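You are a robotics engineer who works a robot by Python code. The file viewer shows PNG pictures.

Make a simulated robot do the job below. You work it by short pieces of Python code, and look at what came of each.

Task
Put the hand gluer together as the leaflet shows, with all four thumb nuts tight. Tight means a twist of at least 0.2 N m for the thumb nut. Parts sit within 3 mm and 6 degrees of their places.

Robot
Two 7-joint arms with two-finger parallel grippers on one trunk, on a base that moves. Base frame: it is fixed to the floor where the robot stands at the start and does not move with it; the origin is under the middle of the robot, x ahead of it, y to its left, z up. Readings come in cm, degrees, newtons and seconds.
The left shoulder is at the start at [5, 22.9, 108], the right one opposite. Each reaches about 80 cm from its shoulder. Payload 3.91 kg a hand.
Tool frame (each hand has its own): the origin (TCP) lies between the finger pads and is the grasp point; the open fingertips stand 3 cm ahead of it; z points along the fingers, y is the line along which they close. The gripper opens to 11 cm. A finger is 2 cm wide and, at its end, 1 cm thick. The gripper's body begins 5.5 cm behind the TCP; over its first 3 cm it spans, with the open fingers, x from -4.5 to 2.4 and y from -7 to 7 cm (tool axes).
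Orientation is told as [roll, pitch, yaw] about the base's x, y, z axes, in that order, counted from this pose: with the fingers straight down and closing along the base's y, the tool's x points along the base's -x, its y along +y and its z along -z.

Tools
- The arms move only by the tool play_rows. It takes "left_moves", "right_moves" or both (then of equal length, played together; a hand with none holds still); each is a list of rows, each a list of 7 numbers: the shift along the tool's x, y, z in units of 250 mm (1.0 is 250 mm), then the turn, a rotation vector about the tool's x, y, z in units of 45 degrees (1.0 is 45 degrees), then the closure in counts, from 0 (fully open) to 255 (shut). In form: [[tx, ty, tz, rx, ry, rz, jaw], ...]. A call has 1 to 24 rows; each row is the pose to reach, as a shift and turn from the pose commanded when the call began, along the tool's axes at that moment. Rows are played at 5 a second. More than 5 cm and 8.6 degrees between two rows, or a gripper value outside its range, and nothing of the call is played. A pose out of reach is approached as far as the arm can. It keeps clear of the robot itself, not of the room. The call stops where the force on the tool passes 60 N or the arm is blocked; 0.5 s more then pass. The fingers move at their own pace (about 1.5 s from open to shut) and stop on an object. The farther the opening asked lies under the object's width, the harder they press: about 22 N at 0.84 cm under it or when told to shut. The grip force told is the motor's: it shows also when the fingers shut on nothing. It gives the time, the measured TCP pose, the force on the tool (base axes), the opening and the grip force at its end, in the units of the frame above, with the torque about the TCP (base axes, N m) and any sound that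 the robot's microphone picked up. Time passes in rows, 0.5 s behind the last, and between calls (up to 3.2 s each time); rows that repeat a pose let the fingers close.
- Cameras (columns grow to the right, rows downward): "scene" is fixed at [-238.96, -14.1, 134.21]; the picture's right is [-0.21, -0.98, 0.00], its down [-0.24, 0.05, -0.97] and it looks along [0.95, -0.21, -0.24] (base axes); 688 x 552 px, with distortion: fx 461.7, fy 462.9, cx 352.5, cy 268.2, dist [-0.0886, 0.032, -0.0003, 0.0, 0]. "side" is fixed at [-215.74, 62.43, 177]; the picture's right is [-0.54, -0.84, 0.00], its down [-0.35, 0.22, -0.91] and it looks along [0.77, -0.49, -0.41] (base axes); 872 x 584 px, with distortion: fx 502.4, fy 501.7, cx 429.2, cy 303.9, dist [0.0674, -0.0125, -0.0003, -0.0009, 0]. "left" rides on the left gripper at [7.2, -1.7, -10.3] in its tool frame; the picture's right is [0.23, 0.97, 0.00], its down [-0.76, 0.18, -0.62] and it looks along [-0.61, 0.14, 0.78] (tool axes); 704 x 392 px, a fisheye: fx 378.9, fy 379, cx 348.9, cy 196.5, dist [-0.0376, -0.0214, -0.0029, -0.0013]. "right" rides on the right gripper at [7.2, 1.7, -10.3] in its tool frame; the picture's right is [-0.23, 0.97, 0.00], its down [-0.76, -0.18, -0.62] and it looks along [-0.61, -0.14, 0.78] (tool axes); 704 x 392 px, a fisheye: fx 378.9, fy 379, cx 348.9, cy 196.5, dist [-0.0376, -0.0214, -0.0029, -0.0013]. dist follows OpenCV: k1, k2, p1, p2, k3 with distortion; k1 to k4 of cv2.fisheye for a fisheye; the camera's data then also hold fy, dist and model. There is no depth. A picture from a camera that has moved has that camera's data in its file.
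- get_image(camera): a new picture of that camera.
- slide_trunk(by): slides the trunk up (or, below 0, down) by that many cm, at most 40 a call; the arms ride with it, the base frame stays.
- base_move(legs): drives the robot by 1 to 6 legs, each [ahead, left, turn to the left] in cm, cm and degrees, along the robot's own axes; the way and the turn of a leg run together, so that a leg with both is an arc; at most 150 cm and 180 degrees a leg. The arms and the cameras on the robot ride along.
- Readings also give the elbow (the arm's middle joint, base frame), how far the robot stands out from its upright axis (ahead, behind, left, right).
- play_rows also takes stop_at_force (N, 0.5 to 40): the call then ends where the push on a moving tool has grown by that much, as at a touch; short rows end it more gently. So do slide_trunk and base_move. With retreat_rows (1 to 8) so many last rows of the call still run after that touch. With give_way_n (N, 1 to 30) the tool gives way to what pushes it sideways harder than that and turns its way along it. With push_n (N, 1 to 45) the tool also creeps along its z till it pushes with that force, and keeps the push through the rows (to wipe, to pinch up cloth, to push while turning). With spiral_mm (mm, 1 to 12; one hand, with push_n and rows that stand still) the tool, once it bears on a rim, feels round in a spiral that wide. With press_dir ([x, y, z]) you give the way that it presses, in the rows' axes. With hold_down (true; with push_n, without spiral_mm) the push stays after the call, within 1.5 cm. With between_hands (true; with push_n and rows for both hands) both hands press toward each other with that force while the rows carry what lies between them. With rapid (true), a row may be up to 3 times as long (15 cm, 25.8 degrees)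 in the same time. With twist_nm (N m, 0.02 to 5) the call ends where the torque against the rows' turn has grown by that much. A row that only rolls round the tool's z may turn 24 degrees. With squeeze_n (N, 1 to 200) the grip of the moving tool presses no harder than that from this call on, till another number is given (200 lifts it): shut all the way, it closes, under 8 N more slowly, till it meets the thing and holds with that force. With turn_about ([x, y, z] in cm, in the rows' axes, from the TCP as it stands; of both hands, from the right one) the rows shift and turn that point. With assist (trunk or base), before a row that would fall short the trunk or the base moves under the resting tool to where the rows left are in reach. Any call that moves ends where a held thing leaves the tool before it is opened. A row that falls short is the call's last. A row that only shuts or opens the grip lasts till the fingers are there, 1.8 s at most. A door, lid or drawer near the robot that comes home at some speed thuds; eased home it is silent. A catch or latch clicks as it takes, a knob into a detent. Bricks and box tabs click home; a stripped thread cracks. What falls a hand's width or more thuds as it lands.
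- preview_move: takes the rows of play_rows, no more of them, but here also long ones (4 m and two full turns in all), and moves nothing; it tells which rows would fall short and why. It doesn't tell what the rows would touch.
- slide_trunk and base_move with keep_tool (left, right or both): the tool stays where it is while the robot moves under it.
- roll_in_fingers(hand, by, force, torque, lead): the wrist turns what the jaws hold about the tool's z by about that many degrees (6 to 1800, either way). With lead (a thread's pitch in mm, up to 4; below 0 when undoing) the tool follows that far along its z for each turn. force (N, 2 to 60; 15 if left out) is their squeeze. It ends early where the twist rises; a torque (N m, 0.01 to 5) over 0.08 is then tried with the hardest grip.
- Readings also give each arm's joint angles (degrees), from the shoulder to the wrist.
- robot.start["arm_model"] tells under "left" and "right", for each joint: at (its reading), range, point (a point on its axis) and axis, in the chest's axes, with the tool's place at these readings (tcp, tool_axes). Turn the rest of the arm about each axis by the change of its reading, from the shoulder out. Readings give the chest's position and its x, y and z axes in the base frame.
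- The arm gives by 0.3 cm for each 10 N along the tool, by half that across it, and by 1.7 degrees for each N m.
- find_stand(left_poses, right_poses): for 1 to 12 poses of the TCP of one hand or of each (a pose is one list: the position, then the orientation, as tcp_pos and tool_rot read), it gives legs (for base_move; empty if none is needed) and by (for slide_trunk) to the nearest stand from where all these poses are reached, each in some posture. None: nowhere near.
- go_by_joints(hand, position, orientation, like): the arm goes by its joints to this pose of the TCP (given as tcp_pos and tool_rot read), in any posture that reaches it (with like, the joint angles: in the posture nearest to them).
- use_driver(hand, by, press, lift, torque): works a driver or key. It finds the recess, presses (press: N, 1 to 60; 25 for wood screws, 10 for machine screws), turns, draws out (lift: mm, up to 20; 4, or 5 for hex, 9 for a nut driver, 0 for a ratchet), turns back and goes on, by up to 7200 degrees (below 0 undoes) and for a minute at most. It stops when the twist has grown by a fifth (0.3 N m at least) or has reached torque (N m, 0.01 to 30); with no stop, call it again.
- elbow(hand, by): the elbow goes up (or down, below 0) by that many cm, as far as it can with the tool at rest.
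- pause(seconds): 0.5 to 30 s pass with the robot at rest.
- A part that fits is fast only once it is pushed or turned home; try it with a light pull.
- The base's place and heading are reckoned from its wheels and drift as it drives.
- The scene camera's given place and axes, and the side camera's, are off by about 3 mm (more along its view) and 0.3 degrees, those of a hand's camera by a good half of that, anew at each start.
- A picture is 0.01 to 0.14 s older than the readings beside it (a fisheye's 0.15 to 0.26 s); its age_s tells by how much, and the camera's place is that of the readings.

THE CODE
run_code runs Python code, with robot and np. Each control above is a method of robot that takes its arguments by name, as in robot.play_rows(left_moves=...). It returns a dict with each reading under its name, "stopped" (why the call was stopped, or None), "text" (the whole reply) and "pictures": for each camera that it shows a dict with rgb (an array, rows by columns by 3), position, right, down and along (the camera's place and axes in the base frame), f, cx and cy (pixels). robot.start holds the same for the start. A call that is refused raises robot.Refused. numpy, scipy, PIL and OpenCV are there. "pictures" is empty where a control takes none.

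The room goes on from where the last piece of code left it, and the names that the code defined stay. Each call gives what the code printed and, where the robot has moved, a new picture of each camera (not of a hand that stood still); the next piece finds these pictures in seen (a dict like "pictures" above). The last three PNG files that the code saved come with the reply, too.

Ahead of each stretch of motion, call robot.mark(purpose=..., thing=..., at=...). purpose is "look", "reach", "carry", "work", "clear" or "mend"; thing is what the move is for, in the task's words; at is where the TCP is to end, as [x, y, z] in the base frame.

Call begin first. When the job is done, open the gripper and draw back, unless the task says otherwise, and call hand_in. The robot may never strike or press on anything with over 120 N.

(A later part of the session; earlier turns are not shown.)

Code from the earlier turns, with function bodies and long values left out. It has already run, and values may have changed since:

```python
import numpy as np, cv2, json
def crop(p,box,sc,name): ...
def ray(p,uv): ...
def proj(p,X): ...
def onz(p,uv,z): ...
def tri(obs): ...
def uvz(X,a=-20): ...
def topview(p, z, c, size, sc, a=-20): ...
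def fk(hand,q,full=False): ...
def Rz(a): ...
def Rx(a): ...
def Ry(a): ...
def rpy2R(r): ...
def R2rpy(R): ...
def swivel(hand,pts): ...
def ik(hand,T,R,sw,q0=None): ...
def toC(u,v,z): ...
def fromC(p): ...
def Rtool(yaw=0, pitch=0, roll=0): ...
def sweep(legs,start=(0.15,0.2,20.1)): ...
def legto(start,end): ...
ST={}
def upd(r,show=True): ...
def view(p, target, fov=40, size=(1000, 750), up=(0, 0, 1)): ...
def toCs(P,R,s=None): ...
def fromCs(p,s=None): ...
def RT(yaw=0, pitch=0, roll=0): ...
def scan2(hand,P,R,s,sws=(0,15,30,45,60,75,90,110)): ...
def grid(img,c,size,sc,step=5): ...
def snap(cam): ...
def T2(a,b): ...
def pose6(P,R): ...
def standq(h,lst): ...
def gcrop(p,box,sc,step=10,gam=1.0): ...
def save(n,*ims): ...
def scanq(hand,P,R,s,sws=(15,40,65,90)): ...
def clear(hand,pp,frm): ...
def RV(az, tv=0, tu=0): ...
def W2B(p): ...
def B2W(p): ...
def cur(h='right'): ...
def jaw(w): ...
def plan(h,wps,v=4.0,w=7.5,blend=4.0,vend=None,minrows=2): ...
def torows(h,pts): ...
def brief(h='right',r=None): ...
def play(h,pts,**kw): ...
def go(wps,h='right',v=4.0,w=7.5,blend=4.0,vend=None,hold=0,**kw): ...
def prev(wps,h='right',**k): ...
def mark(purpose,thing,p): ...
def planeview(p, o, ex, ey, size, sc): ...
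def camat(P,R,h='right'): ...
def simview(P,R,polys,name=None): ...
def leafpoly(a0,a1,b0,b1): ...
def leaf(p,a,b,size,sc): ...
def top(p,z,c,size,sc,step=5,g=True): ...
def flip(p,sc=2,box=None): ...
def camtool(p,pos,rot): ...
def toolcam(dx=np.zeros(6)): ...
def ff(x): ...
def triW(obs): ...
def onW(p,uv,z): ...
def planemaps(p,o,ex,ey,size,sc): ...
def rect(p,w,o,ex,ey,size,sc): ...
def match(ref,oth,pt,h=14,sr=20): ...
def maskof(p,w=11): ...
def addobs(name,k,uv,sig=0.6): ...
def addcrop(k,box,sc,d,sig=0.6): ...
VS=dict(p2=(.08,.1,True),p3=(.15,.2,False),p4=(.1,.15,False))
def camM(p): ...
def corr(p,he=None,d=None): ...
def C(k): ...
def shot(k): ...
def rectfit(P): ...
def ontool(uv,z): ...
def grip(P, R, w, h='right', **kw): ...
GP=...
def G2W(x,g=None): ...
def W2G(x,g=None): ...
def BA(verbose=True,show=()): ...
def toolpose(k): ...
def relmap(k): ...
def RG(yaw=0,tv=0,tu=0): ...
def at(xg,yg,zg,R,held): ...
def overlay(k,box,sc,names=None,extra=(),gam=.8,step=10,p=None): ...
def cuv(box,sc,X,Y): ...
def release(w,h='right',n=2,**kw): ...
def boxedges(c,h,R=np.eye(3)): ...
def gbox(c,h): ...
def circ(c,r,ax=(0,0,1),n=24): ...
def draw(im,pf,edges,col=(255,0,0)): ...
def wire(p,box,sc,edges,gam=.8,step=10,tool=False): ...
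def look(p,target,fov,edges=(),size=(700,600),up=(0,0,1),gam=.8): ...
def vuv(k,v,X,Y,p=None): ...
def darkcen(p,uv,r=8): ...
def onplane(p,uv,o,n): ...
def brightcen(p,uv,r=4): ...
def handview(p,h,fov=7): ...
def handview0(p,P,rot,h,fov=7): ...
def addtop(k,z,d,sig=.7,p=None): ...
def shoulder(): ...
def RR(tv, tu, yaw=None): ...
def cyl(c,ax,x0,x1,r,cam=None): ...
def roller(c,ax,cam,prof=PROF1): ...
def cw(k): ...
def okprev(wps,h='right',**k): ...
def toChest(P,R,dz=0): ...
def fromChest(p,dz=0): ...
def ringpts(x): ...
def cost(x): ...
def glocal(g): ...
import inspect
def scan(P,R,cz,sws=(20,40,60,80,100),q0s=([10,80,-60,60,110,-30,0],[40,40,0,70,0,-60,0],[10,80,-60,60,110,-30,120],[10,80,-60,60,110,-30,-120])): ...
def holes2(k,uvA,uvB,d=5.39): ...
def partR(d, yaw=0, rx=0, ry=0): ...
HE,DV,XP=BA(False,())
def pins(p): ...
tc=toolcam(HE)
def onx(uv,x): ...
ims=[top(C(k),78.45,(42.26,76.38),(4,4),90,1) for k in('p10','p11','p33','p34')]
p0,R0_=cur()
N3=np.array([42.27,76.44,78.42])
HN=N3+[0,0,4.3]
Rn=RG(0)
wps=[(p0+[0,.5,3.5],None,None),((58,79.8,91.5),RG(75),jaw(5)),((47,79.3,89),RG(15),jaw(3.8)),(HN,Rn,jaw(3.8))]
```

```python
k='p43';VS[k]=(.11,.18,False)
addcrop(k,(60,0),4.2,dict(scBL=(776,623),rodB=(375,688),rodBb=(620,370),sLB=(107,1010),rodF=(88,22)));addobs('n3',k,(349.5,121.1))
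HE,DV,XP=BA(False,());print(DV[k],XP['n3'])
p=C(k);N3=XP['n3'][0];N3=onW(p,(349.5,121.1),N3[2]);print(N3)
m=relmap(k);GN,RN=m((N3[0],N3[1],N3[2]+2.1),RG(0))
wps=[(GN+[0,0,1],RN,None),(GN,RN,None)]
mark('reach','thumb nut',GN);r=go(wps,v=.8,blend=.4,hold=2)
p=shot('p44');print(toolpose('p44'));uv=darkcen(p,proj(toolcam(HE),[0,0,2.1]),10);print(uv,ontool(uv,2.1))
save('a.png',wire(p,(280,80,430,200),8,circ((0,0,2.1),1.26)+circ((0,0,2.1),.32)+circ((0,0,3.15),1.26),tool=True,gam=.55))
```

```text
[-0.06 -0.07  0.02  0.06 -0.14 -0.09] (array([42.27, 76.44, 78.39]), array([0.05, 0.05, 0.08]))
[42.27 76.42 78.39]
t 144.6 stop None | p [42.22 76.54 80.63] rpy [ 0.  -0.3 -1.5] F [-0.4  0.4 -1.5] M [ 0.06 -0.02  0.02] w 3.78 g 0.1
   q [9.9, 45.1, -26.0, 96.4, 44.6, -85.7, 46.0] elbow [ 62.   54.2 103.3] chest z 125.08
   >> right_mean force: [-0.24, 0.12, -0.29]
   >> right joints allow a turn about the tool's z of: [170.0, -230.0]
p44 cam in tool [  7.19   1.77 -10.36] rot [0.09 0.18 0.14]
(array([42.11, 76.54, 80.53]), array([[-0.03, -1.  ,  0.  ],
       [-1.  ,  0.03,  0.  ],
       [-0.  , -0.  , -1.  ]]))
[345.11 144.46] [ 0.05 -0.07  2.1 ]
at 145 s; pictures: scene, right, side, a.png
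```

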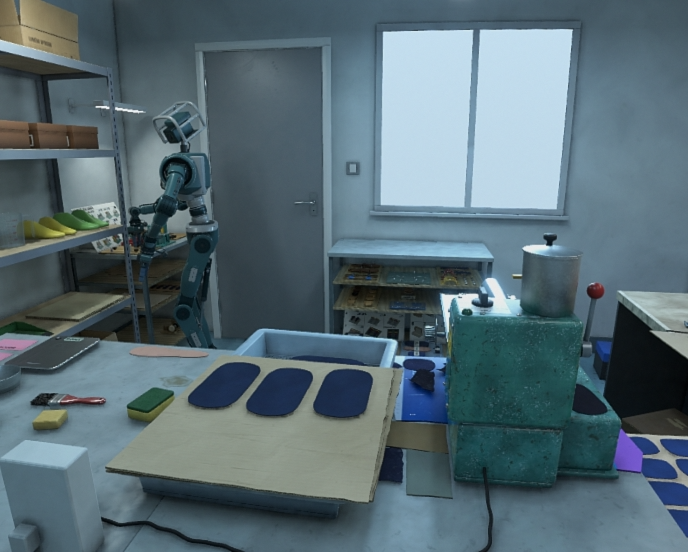

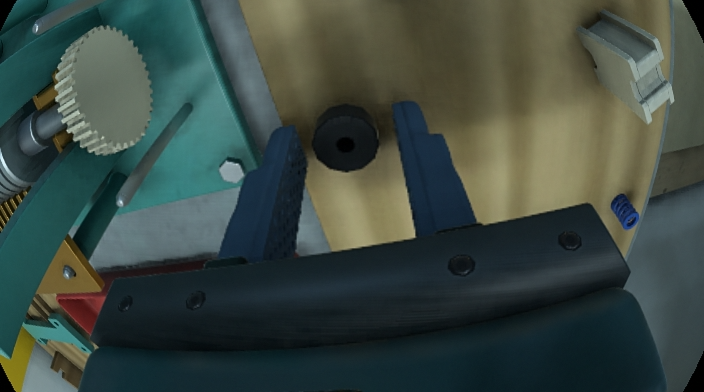

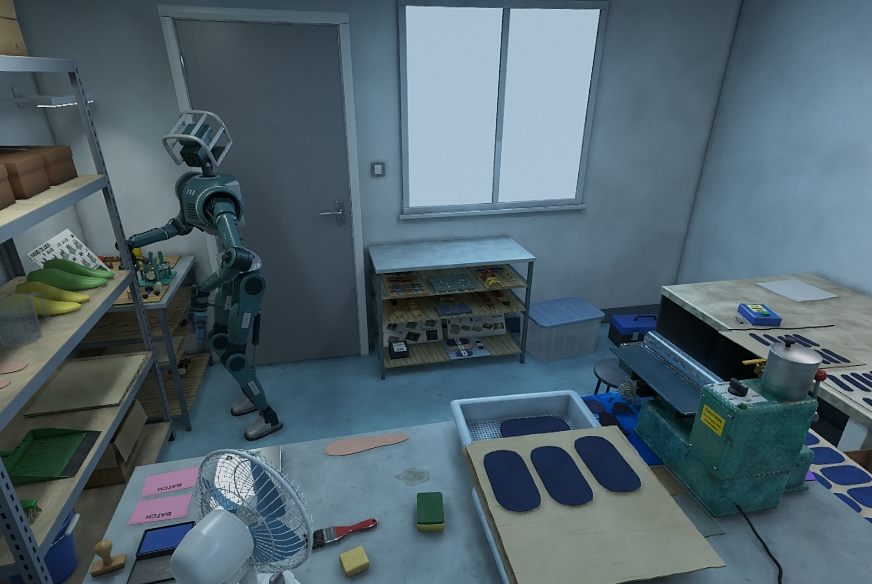

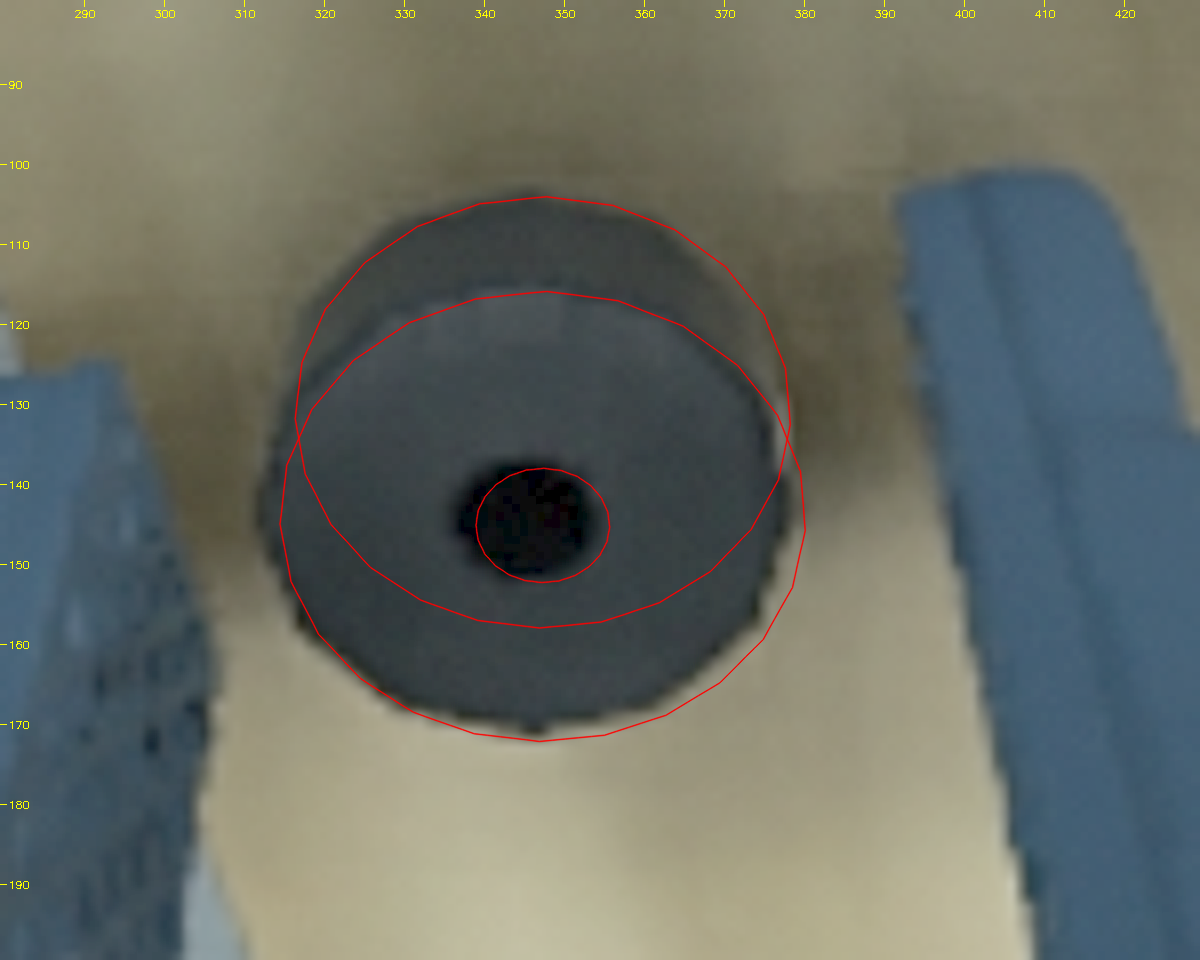

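```python
p0,R0_=cur();P=p0+R0_@[.05,-.05,0]
mark('reach','thumb nut',P);j=jaw(1.6);r=play('right',[(P,R0_,j)]*4)
if 2.1<ST['right_width']<2.7:
    p0,R0_=cur();H=G2W((2.69,5.8,7.02+.6+3.7))
    wps=[(p0+[.3,.3,6.5],None,None),((48,77.3,89.2),RG(0),None),((58,76.8,89.2),None,None),(H,None,None)]
    if okprev(wps,blend=3):
        mark('carry','thumb nut',H);r=go(wps,blend=3,vend=1.2,hold=3)
        p=shot('p45');uv=darkcen(p,proj(toolcam(HE),[0,0,2.1]),10);print(uv,ontool(uv,2.1))
        save('a.png',overlay('p45',(150,0,620,260),3.3))
```

```text
t 146.0 stop None | p [42.33 76.51 80.64] rpy [ 0.4  0.  -1.6] F [-0.8  0.1  0.8] M [ 0.01  0.03 -0.03] w 2.43 g 18.6
   q [9.6, 45.3, -25.7, 96.4, 45.2, -85.3, 45.7] elbow [ 62.3  54.1 103.2] chest z 125.08
   >> right_mean force: [-0.19, 0.27, 0.1]
   >> right joints allow a turn about the tool's z of: [170.0, -230.0]
9 rows: every row is in reach
t 148.7 stop None | p [60.1  75.91 88.06] rpy [-0.3  0.  -1. ] F [ 0.8 -0.5  0.7] M [-0.02  0.   -0.04] w 2.43 g 18.9
   q [-24.1, 69.7, 7.8, 100.2, 67.8, -77.1, 29.8] elbow [ 72.4  49.6 114.4] chest z 125.08
   >> right_mean force: [-0.37, 0.28, -0.24]
   >> right joints allow a turn about the tool's z of: [180.0, -200.0]
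p45 cam in tool [  7.14   1.7  -10.46] rot [0.21 0.14 0.15]
[346.42 144.87] [ 0.02 -0.03  2.1 ]
at 149 s; pictures: scene, right, side, a.png
```

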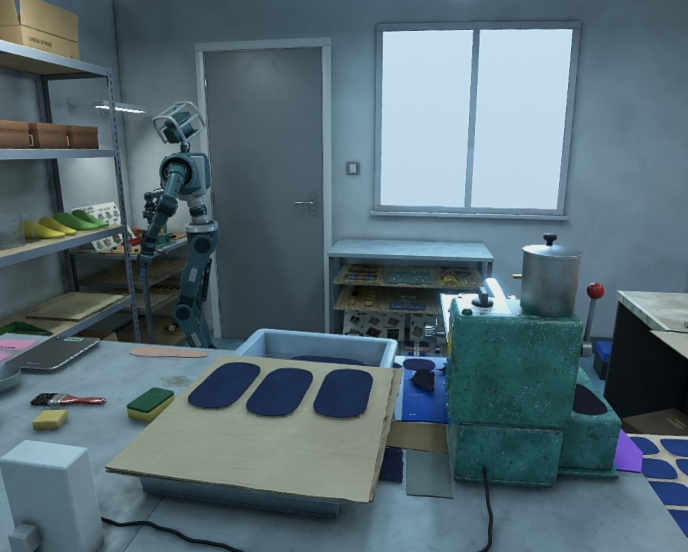

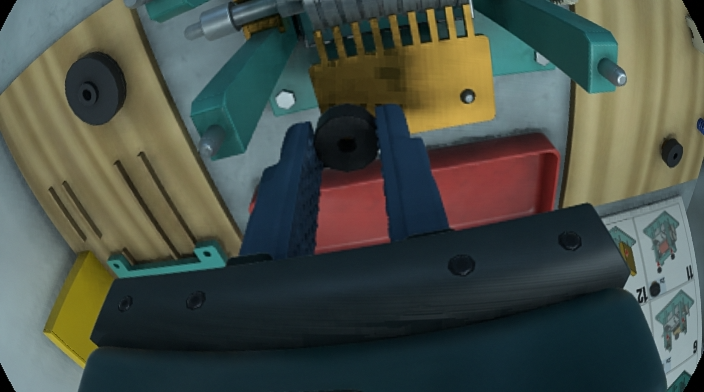

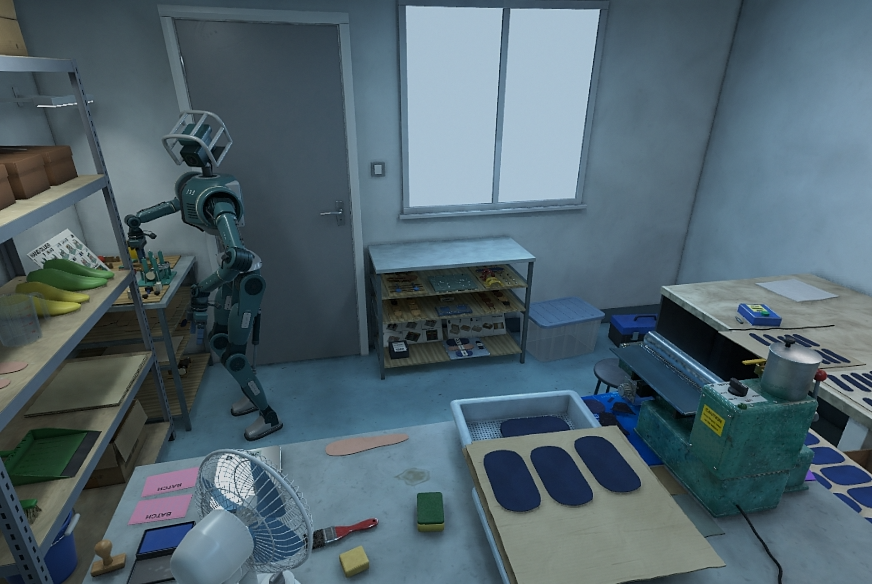

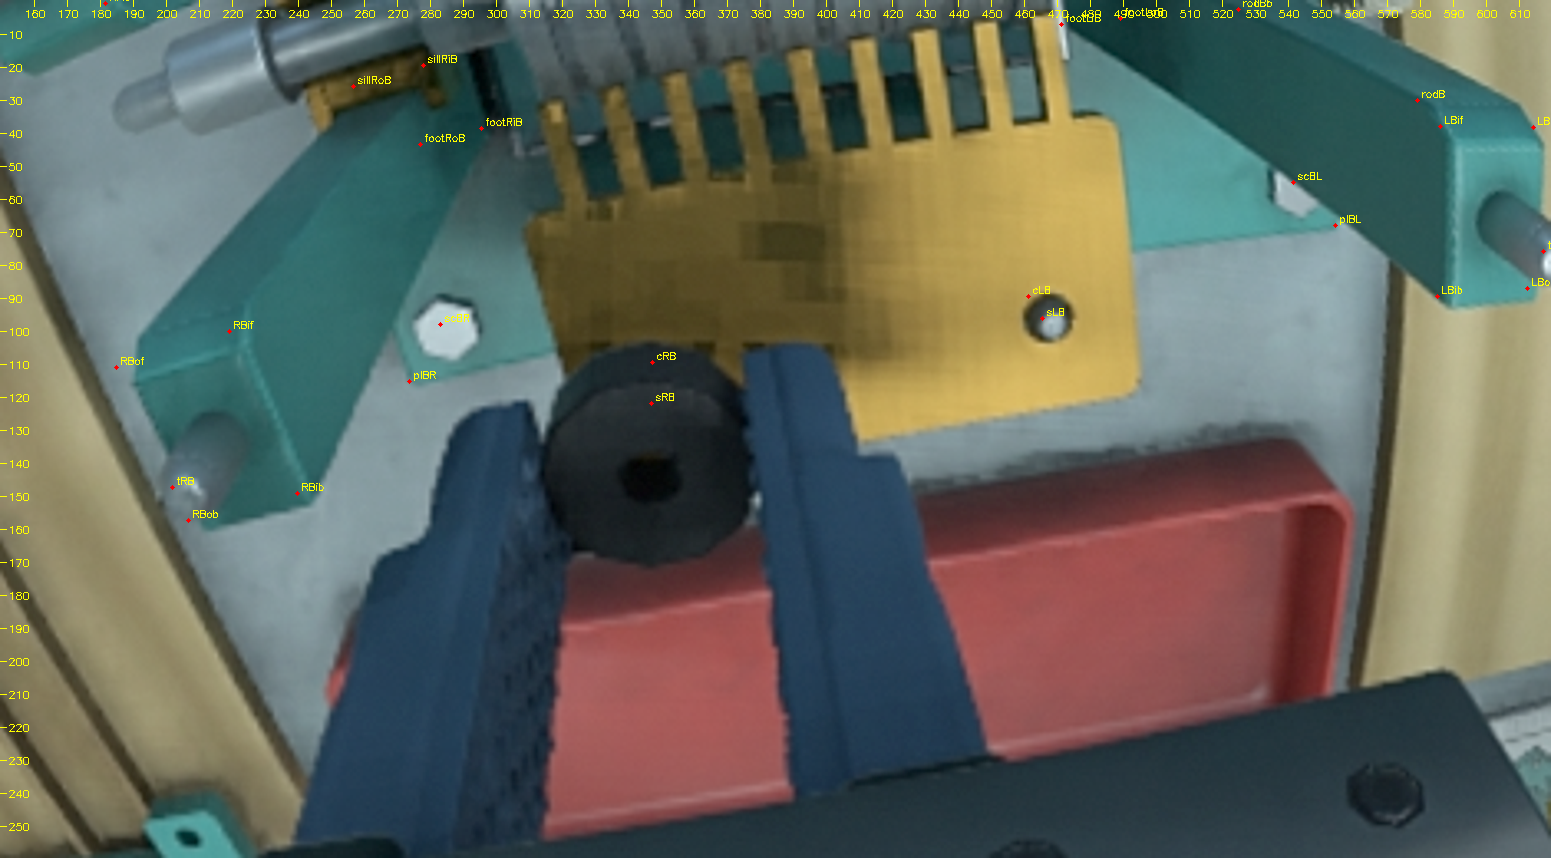

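```python
save('a.png',overlay('p45',(170,70,320,180),9))
save('b.png',overlay('p45',(440,10,650,130),7))
```

```text
at 149 s; pictures: a.png, b.png
```

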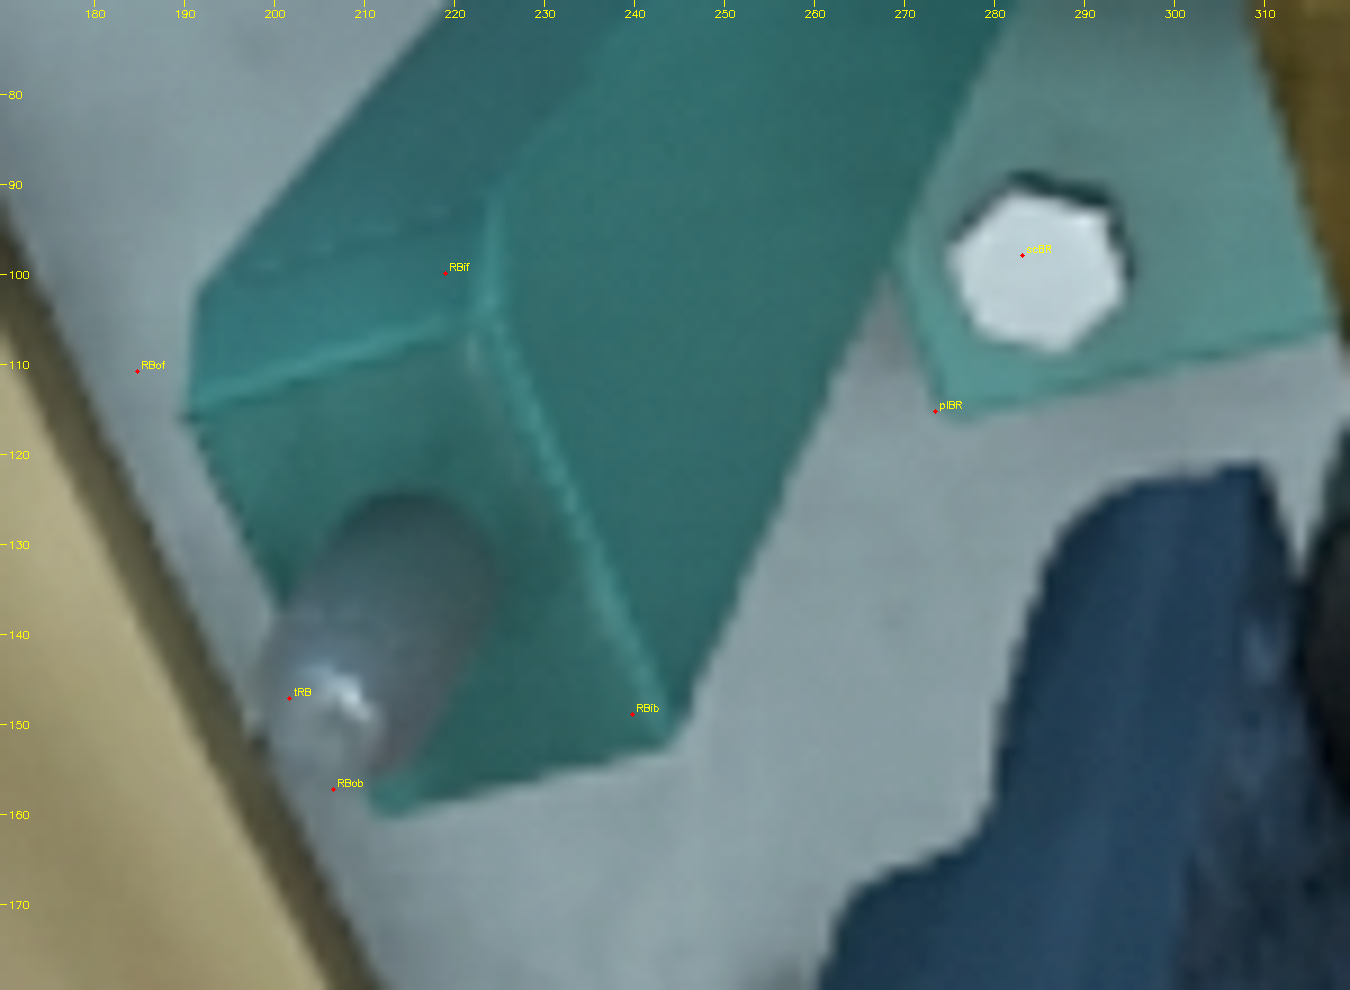

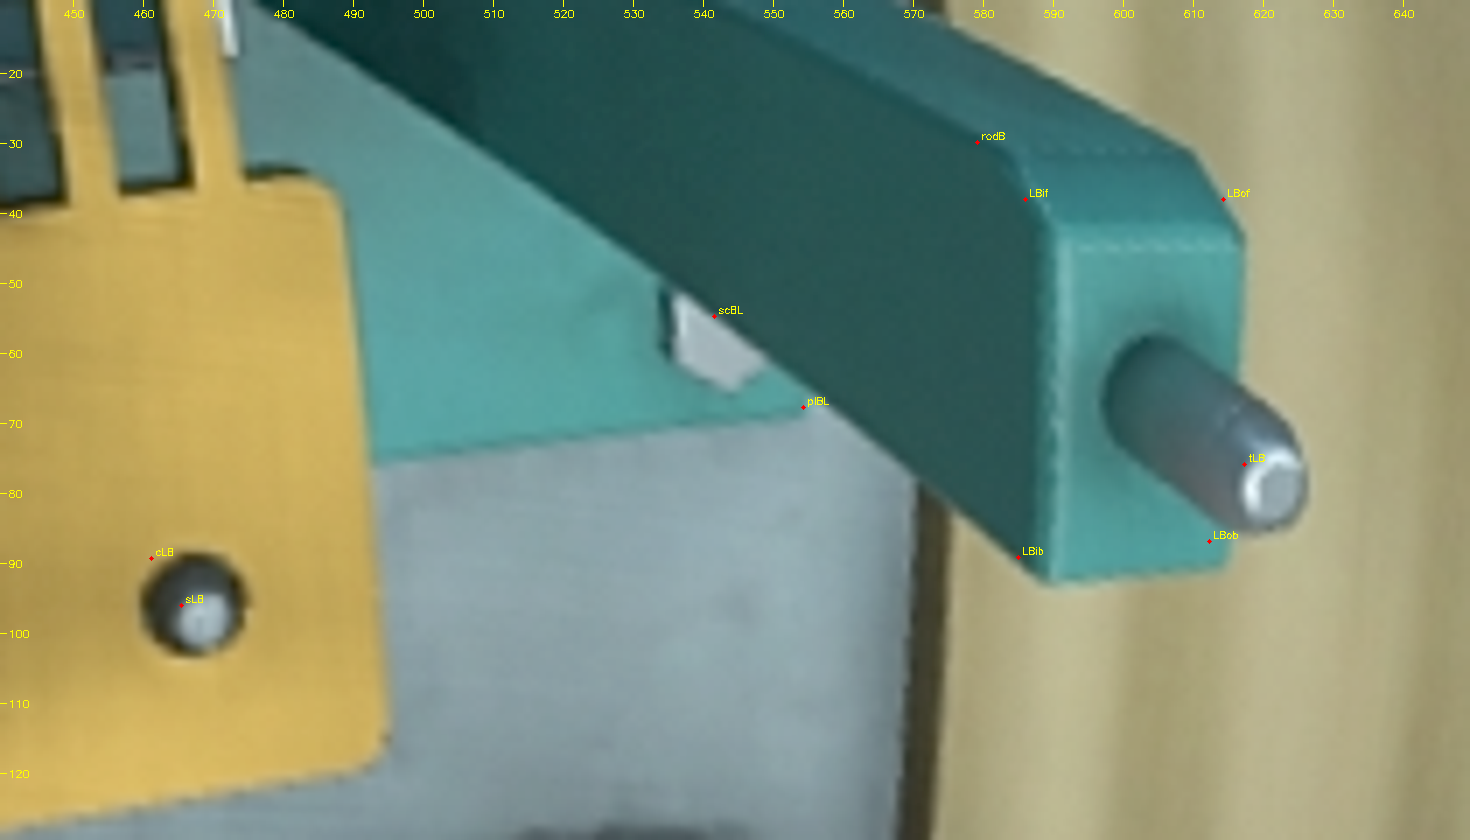

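```python
k='p45';VS[k]=(.11,.18,False)
addcrop(k,(170,70),9,dict(scBR=(1038,272),plBR=(950,427),RBof=(180,407),RBif=(488,315),RBib=(678,748),RBob=(385,825),tRB=(318,735)))
addcrop(k,(440,10),7,dict(sLB=(200,621),LBif=(1057,237),LBof=(1247,236),LBib=(1052,590),LBob=(1228,571),tLB=(1276,487)))
HE,DV,XP=BA(False,());print(DV[k],{a:round(b,2) for a,b in GP.items()})
pt,Rt=toolpose(k);p=C(k)
print('nut bottom',W2G(pt+Rt@[.02,-.03,3.7]),'axis',Rz(-GP['yaw'])@Rt[:,2])
print(W2G(onW(p,cuv((440,10),7,200,621),GP['z']+6.54)))
for k2,uv in(('p41',cuv((260,50),4.5,243,470)),('p42',cuv((260,50),4.5,245,478))): print(k2,W2G(onW(C(k2),uv,GP['z']+7.02)))
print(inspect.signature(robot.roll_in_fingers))
```

```text
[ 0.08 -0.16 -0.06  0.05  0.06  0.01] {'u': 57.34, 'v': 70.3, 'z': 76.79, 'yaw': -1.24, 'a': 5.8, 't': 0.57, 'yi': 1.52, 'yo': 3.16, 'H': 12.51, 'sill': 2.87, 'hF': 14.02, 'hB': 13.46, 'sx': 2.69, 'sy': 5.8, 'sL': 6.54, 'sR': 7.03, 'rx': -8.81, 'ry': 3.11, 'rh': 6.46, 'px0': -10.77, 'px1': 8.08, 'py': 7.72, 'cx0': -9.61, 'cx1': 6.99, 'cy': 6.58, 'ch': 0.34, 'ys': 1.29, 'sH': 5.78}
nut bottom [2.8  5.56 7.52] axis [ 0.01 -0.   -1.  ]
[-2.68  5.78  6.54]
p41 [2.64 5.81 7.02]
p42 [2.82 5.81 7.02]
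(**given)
at 149 s; pictures: none, as the robot has not moved
```

```python
m=relmap('p45');Rn=RG(0);NB=np.array([.02,-.03,3.7])
A=m(at(2.69,5.8,7.3,Rn,NB),Rn);B=m(at(2.69,5.8,6.1,Rn,NB),Rn)
wps=[(A[0],A[1],None),(B[0],B[1],None)]
mark('carry','thumb nut',B[0]+[0,0,.5]);r=go(wps,v=.22,blend=.1,stop_at_force=3,hold=1)
p=shot('p46');pt,Rt=toolpose('p46');print(W2G(pt+Rt@NB));uv=darkcen(p,proj(toolcam(HE),[0,0,2.1]),10);print(uv,ontool(uv,2.1))
save('a.png',overlay('p46',(150,0,680,260),2.9))
```

```text
t 150.6 stop stopped in row 7 (right hand): the force on the tool changed by as much as was asked; the commanded pose now lies on the row's line, as far along as the tool got | p [60.14 76.18 87.19] rpy [ 0.3 -0.4 -1.1] F [0.9 0.2 1.5] M [ 0.01 -0.07  0.02] w 2.42 g 18.3
   q [-22.6, 68.8, 6.0, 98.8, 67.4, -75.9, 28.9] elbow [ 72.   49.6 114.1] chest z 125.08
   >> right joints allow a turn about the tool's z of: [250.0, -200.0]
   >> stopped in row 7 (right hand): the force on the tool changed by as much as was asked; the commanded pose now lies on the row's line, as far along as the tool got
p46 cam in tool [  7.2    1.61 -10.48] rot [0.1  0.13 0.02]
[2.73 5.93 6.73]
[346.98 145.89] [-0.02 -0.02  2.1 ]
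at 151 s; pictures: scene, right, side, a.png
```

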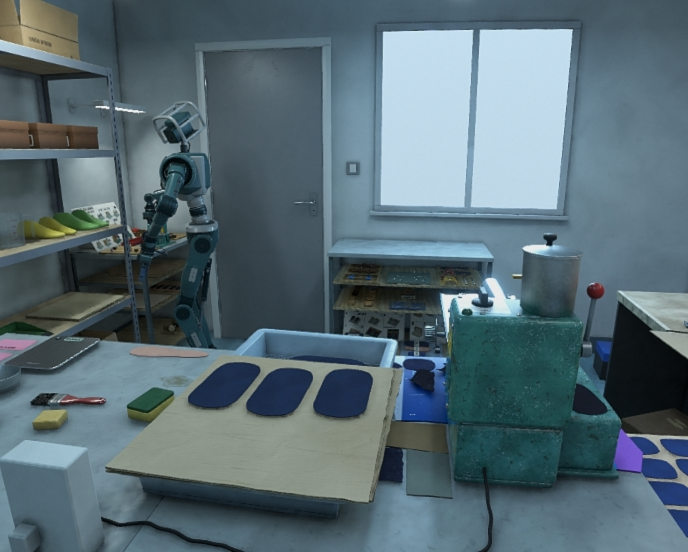

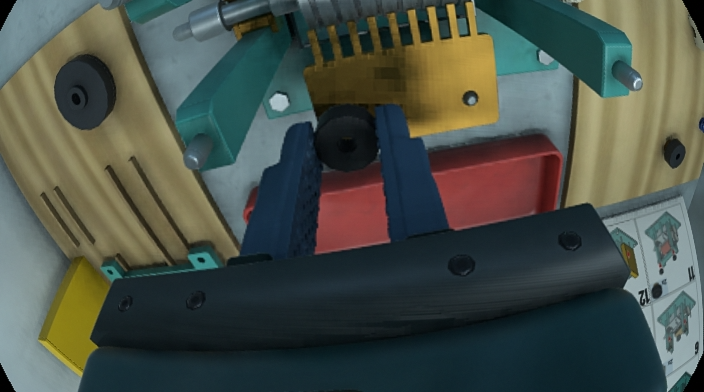

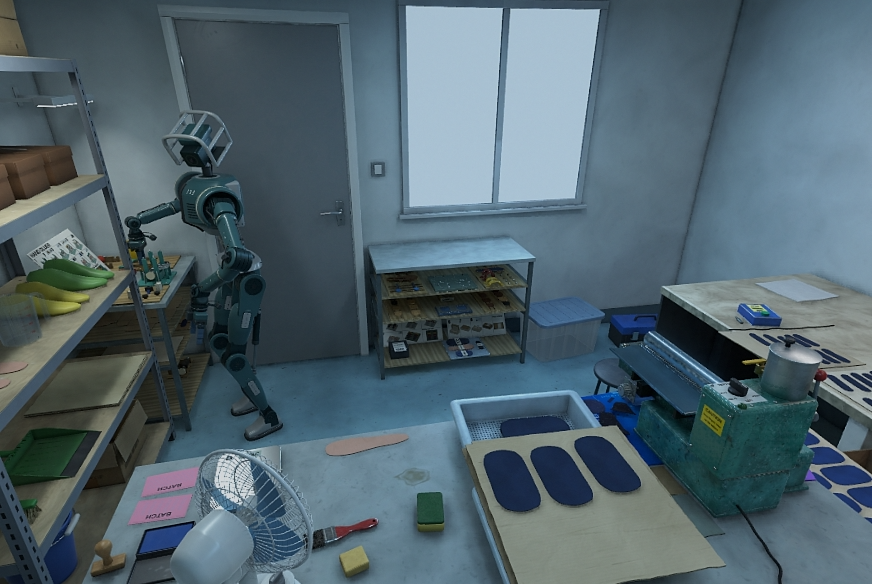

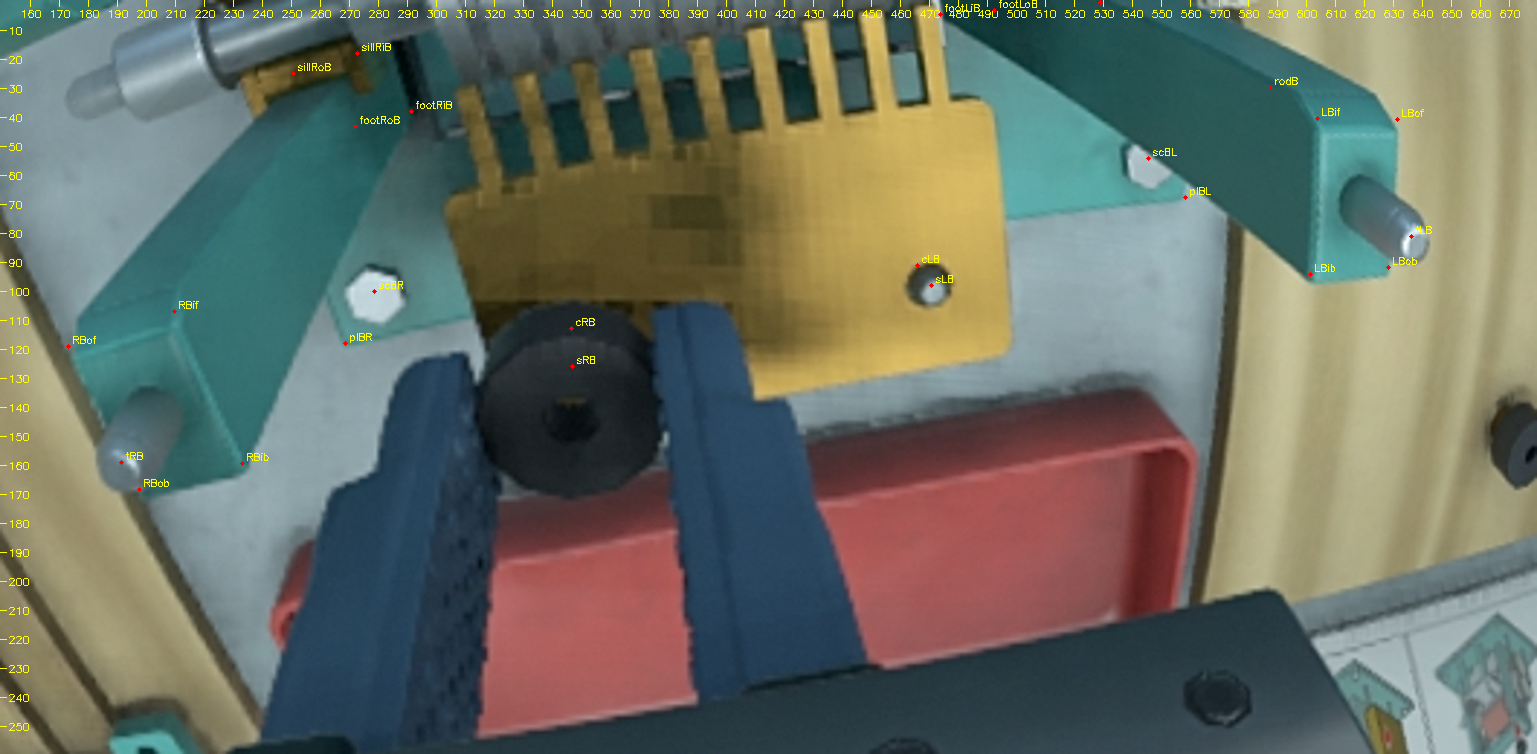

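```python
k='p46';VS[k]=(.11,.18,False)
addcrop(k,(150,0),2.9,dict(scBR=(376,296),plBR=(343,349),RBof=(70,350),RBif=(174,320),RBib=(246,472),sLB=(931,292),LBif=(1317,125),LBof=(1399,126),LBib=(1313,284),tLB=(1415,245),tRB=(120,468)),sig=.8)
HE,DV,XP=BA(False,());pt,Rt=toolpose(k);print(W2G(pt+Rt@NB))
p0,_=cur();mark('work','thumb nut',p0-[0,0,.2])
r=upd(robot.roll_in_fingers(hand='right',by=720,force=15,torque=.32,lead=1.0),False);brief('right',r)
p=shot('p47');pt,Rt=toolpose('p47');print(W2G(pt+Rt@NB));save('a.png',wire(p,(270,70,440,200),8,circ((0,0,2.1),1.26)+circ((0,0,2.1),.32),tool=True,gam=.55))
```

```text
[2.72 5.86 6.68]
t 187.9 stop None | p [60.11 76.1  86.99] rpy [ -0.3   0.6 179. ] F [0.  0.5 0.3] M [ 0.    0.   -0.01] w 3.85 g 0.1
   q [41.9, -6.8, 77.4, 99.0, -42.1, -99.9, 120.6] elbow [ 35.1  59.9 102.1] chest z 125.09
   >> right_mean force: [0.15, 0.1, -0.14]
   >> fingers rolled: 720.0
   >> strokes: 5
p47 cam in tool [  7.21   1.78 -10.49] rot [0.17 0.17 0.13]
[2.68 5.95 6.54]
at 188 s; pictures: scene, right, side, a.png
```

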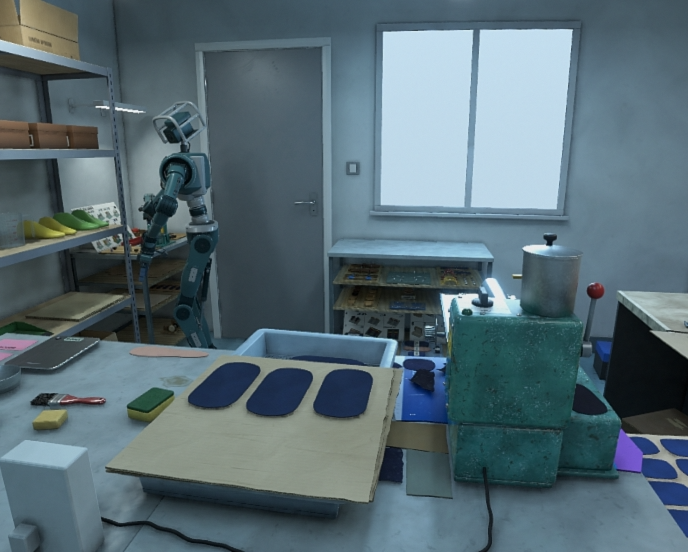

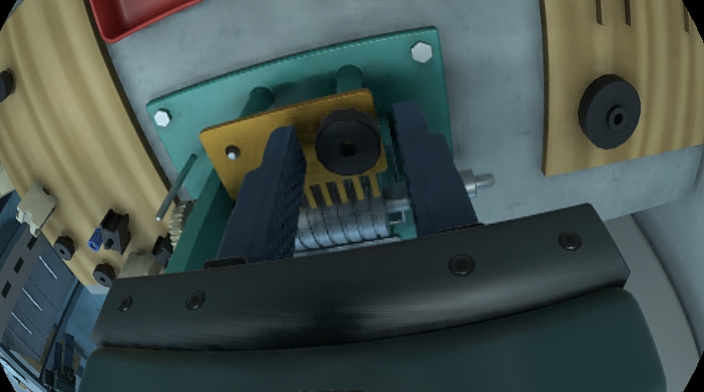

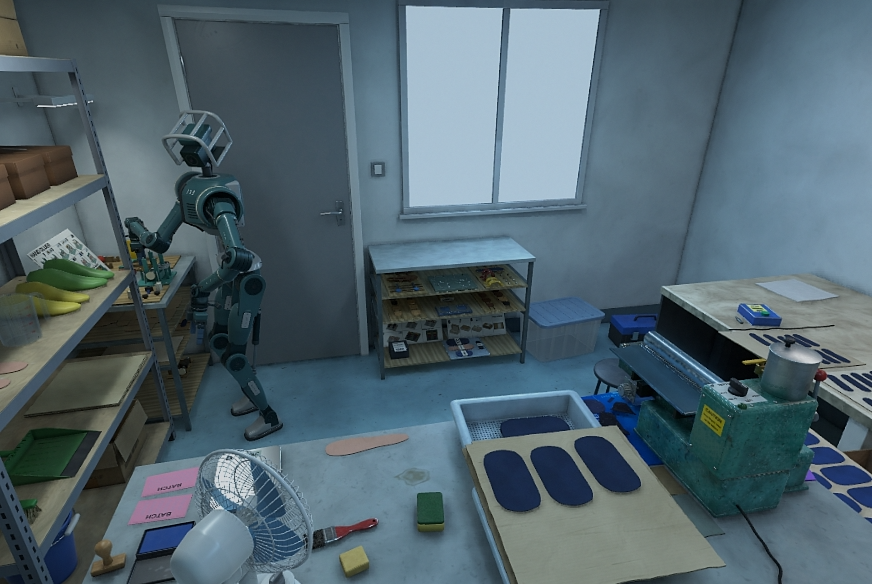

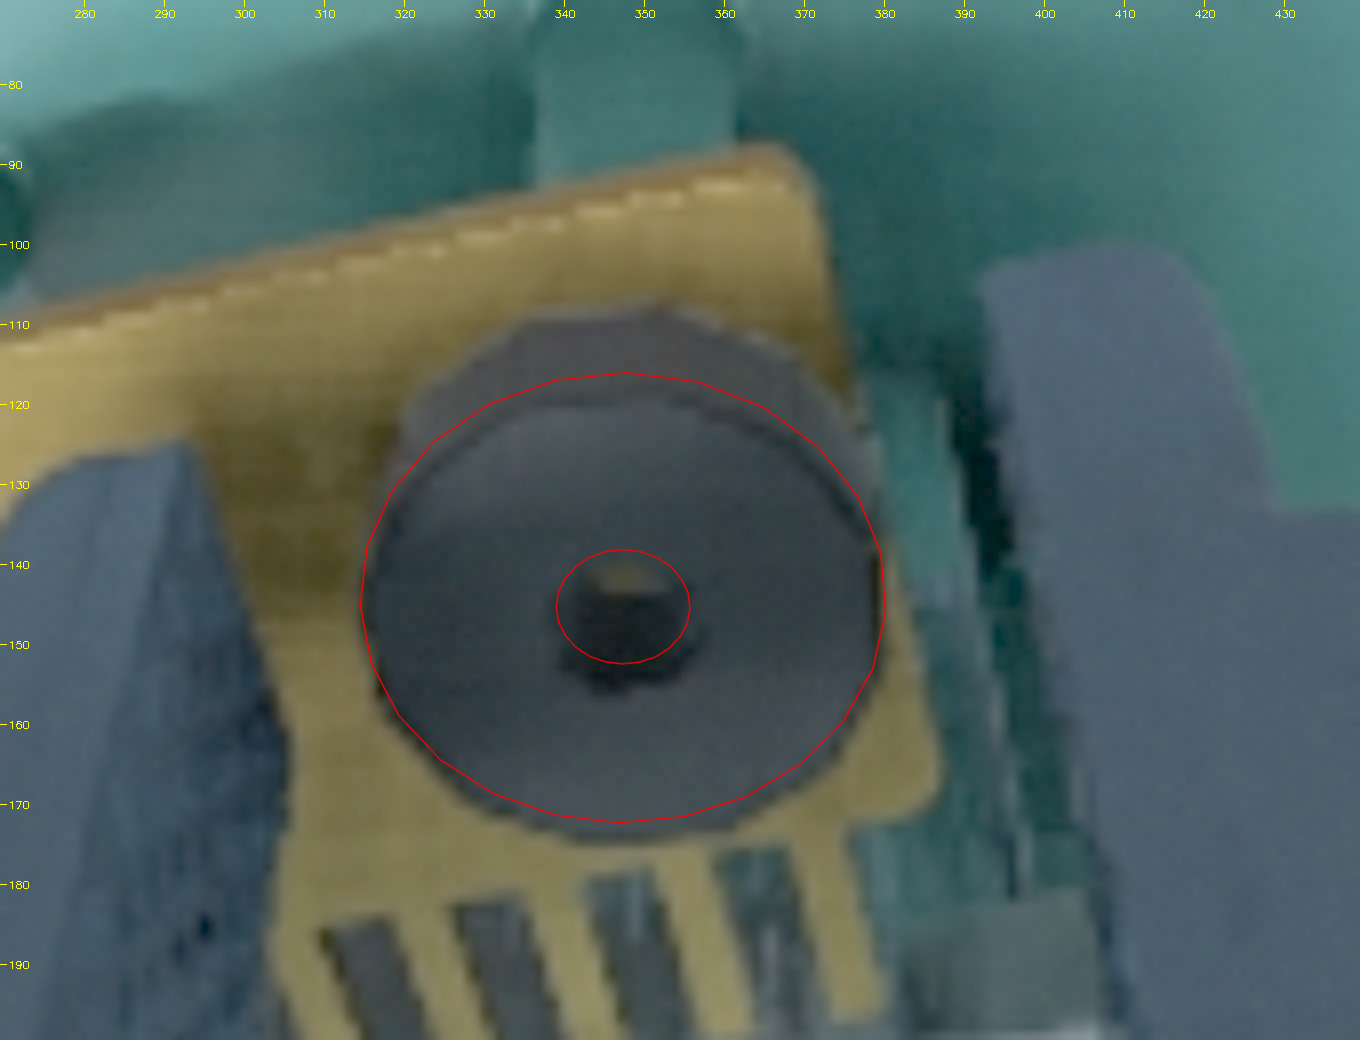

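```python
save('a.png',overlay('p47',(135,70,300,235),7.5))
save('b.png',overlay('p47',(320,10,510,210),6))
```

```text
at 188 s; pictures: a.png, b.png
```

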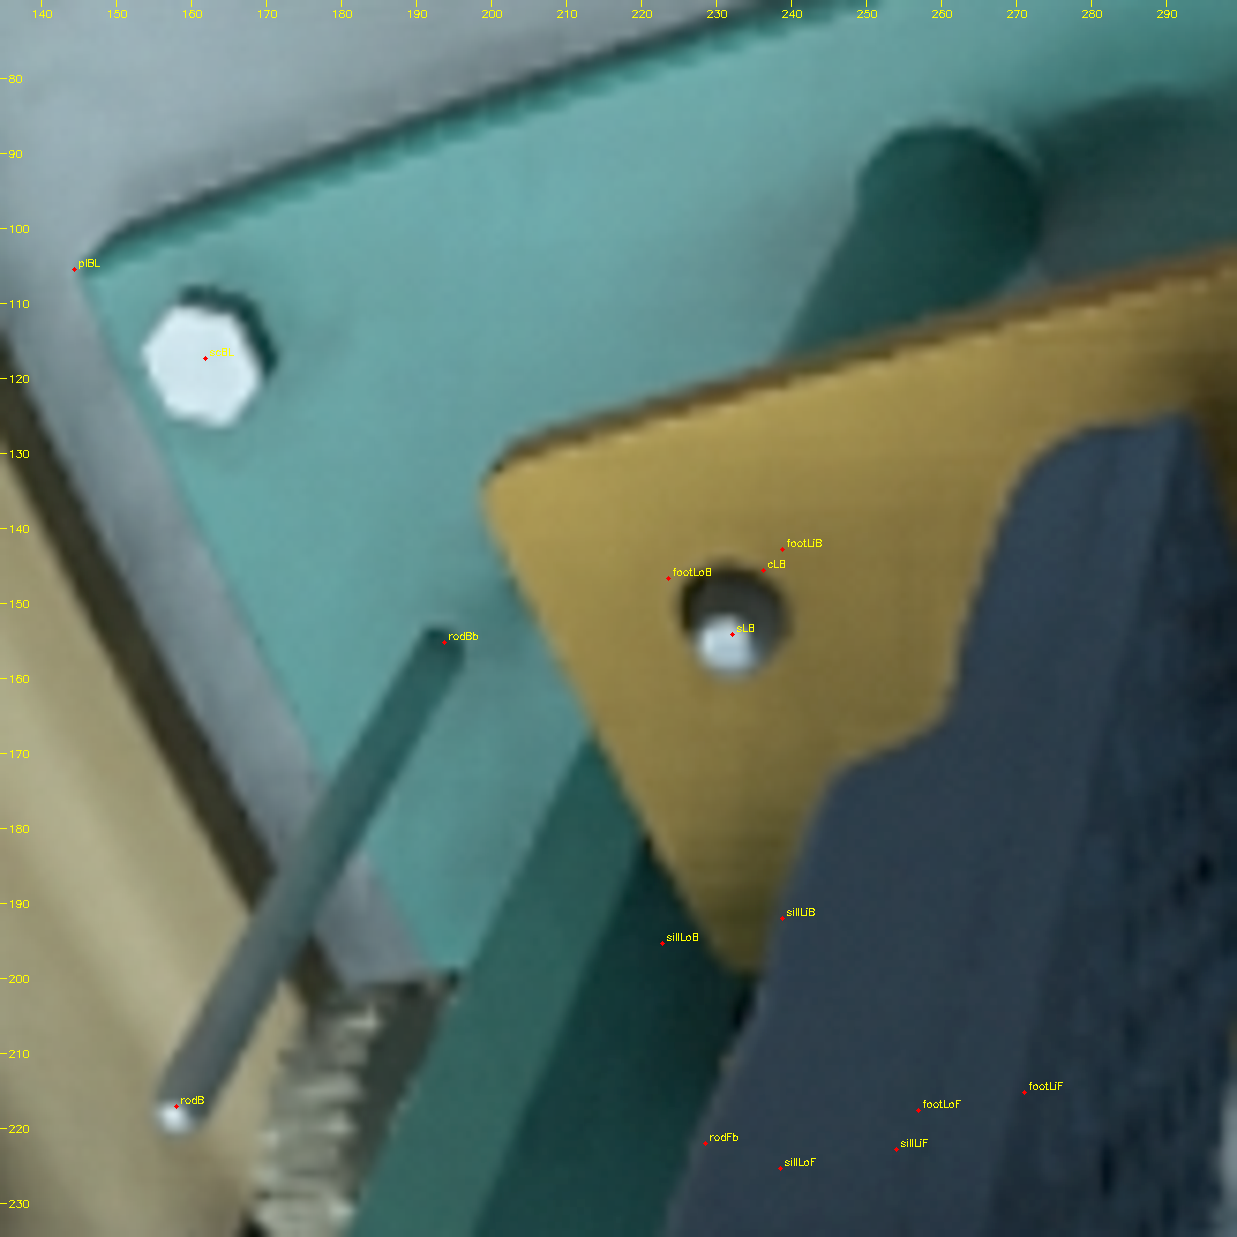

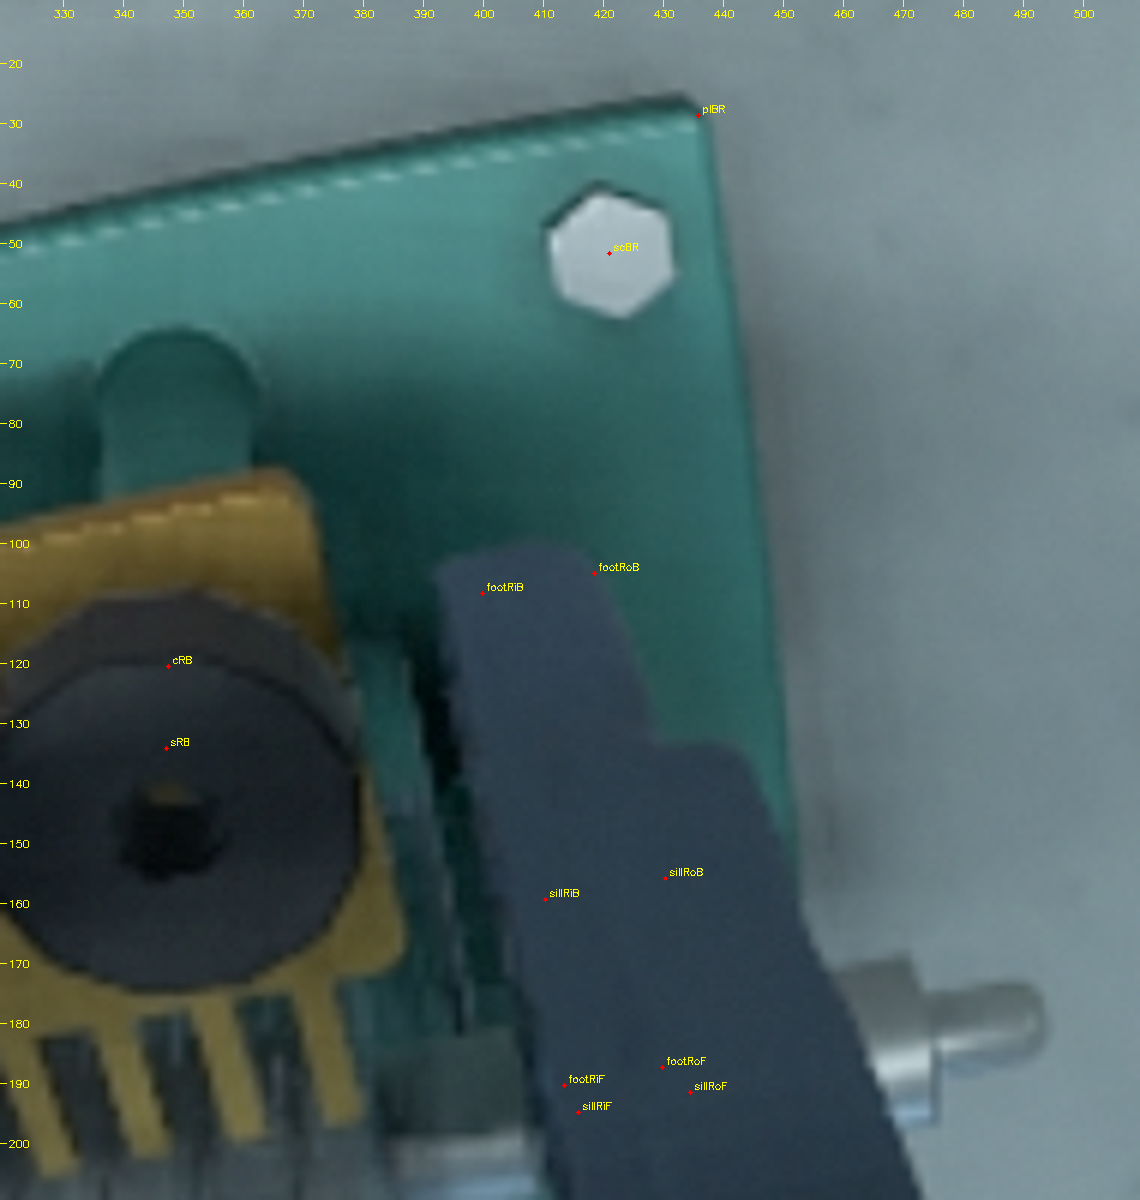

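```python
k='p47';VS[k]=(.11,.18,False)
addcrop(k,(135,70),7.5,dict(scBL=(203,366),plBL=(74,274),rodBb=(441,648),rodB=(175,1115),sLB=(726,645)))
addcrop(k,(320,10),6,dict(scBR=(612,256),plBR=(708,122)))
HE,DV,XP=BA(False,());pt,Rt=toolpose(k);print(DV[k],W2G(pt+Rt@NB))
def axisz(k,uv,xy):
    p=C(k);f=lambda z:np.linalg.norm(proj(p,W2B(G2W((*xy,z))))-uv)
    zs=np.arange(5,18,.01);e=[f(z) for z in zs];return zs[np.argmin(e)],min(e)
print(axisz('p47',(347.6,148.0),(2.69,5.8)),axisz('p46',(346.6,145.0),(2.69,5.8)))
print(W2G(onW(C('p47'),(231.6,152.0),GP['z']+6.17)),axisz('p47',(231.9,152.0),(-2.69,5.8)))
```

```text
[ 0.    0.   -0.09  0.05  0.03  0.02] [2.68 5.96 6.44]
(np.float64(8.029999999999935), np.float64(0.43826772075639425)) (np.float64(8.379999999999928), np.float64(0.376585319917022))
[-2.81  5.78  6.17] (np.float64(6.299999999999972), np.float64(1.2884342387310577))
at 188 s; pictures: none, as the robot has not moved
```

```python
p0,R0_=cur();mark('work','thumb nut',p0-[0,0,.25])
P=p0+[0,-.1,-.03];r=play('right',[(P,R0_,jaw(3.3))]) 
r=upd(robot.roll_in_fingers(hand='right',by=1440,force=15,torque=.32,lead=1.0),False);brief('right',r)
p=shot('p48');pt,Rt=toolpose('p48');print(W2G(pt+Rt@NB));save('a.png',wire(p,(270,70,440,200),8,circ((0,0,2.1),1.26)+circ((0,0,2.1),.32),tool=True,gam=.55))
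```

```text
t 188.5 stop None | p [60.1  75.92 86.99] rpy [ -0.4   0.8 179. ] F [-0.7 -0.6  0.1] M [ 0.02 -0.02 -0.03] w 3.27 g 0.0
   q [41.8, -6.9, 77.4, 99.2, -42.1, -100.0, 120.4] elbow [ 34.9  60.1 102.5] chest z 125.09
   >> right joints allow a turn about the tool's z of: [70.0, -360.0]
t 240.9 stop it turns too hard, or the strokes slip, at about 0.27 N m | p [60.24 76.07 86.7 ] rpy [ -0.1   1.4 158.2] F [-0.   0.6  0.3] M [-0.01  0.01  0.02] w 3.69 g 0.0
   q [56.1, -8.7, 92.3, 99.5, -54.5, -87.8, 131.4] elbow [ 32.4  64.  107.6] chest z 125.09
   >> right_mean force: [0.34, 0.08, 0.02]
   >> fingers rolled: 729.0
   >> strokes: 6
   >> stopped: it turns too hard, or the strokes slip, at about 0.27 N m
p48 cam in tool [  7.19   1.65 -10.62] rot [0.26 0.07 0.15]
[2.71 5.95 6.38]
at 241 s; pictures: scene, right, side, a.png
```

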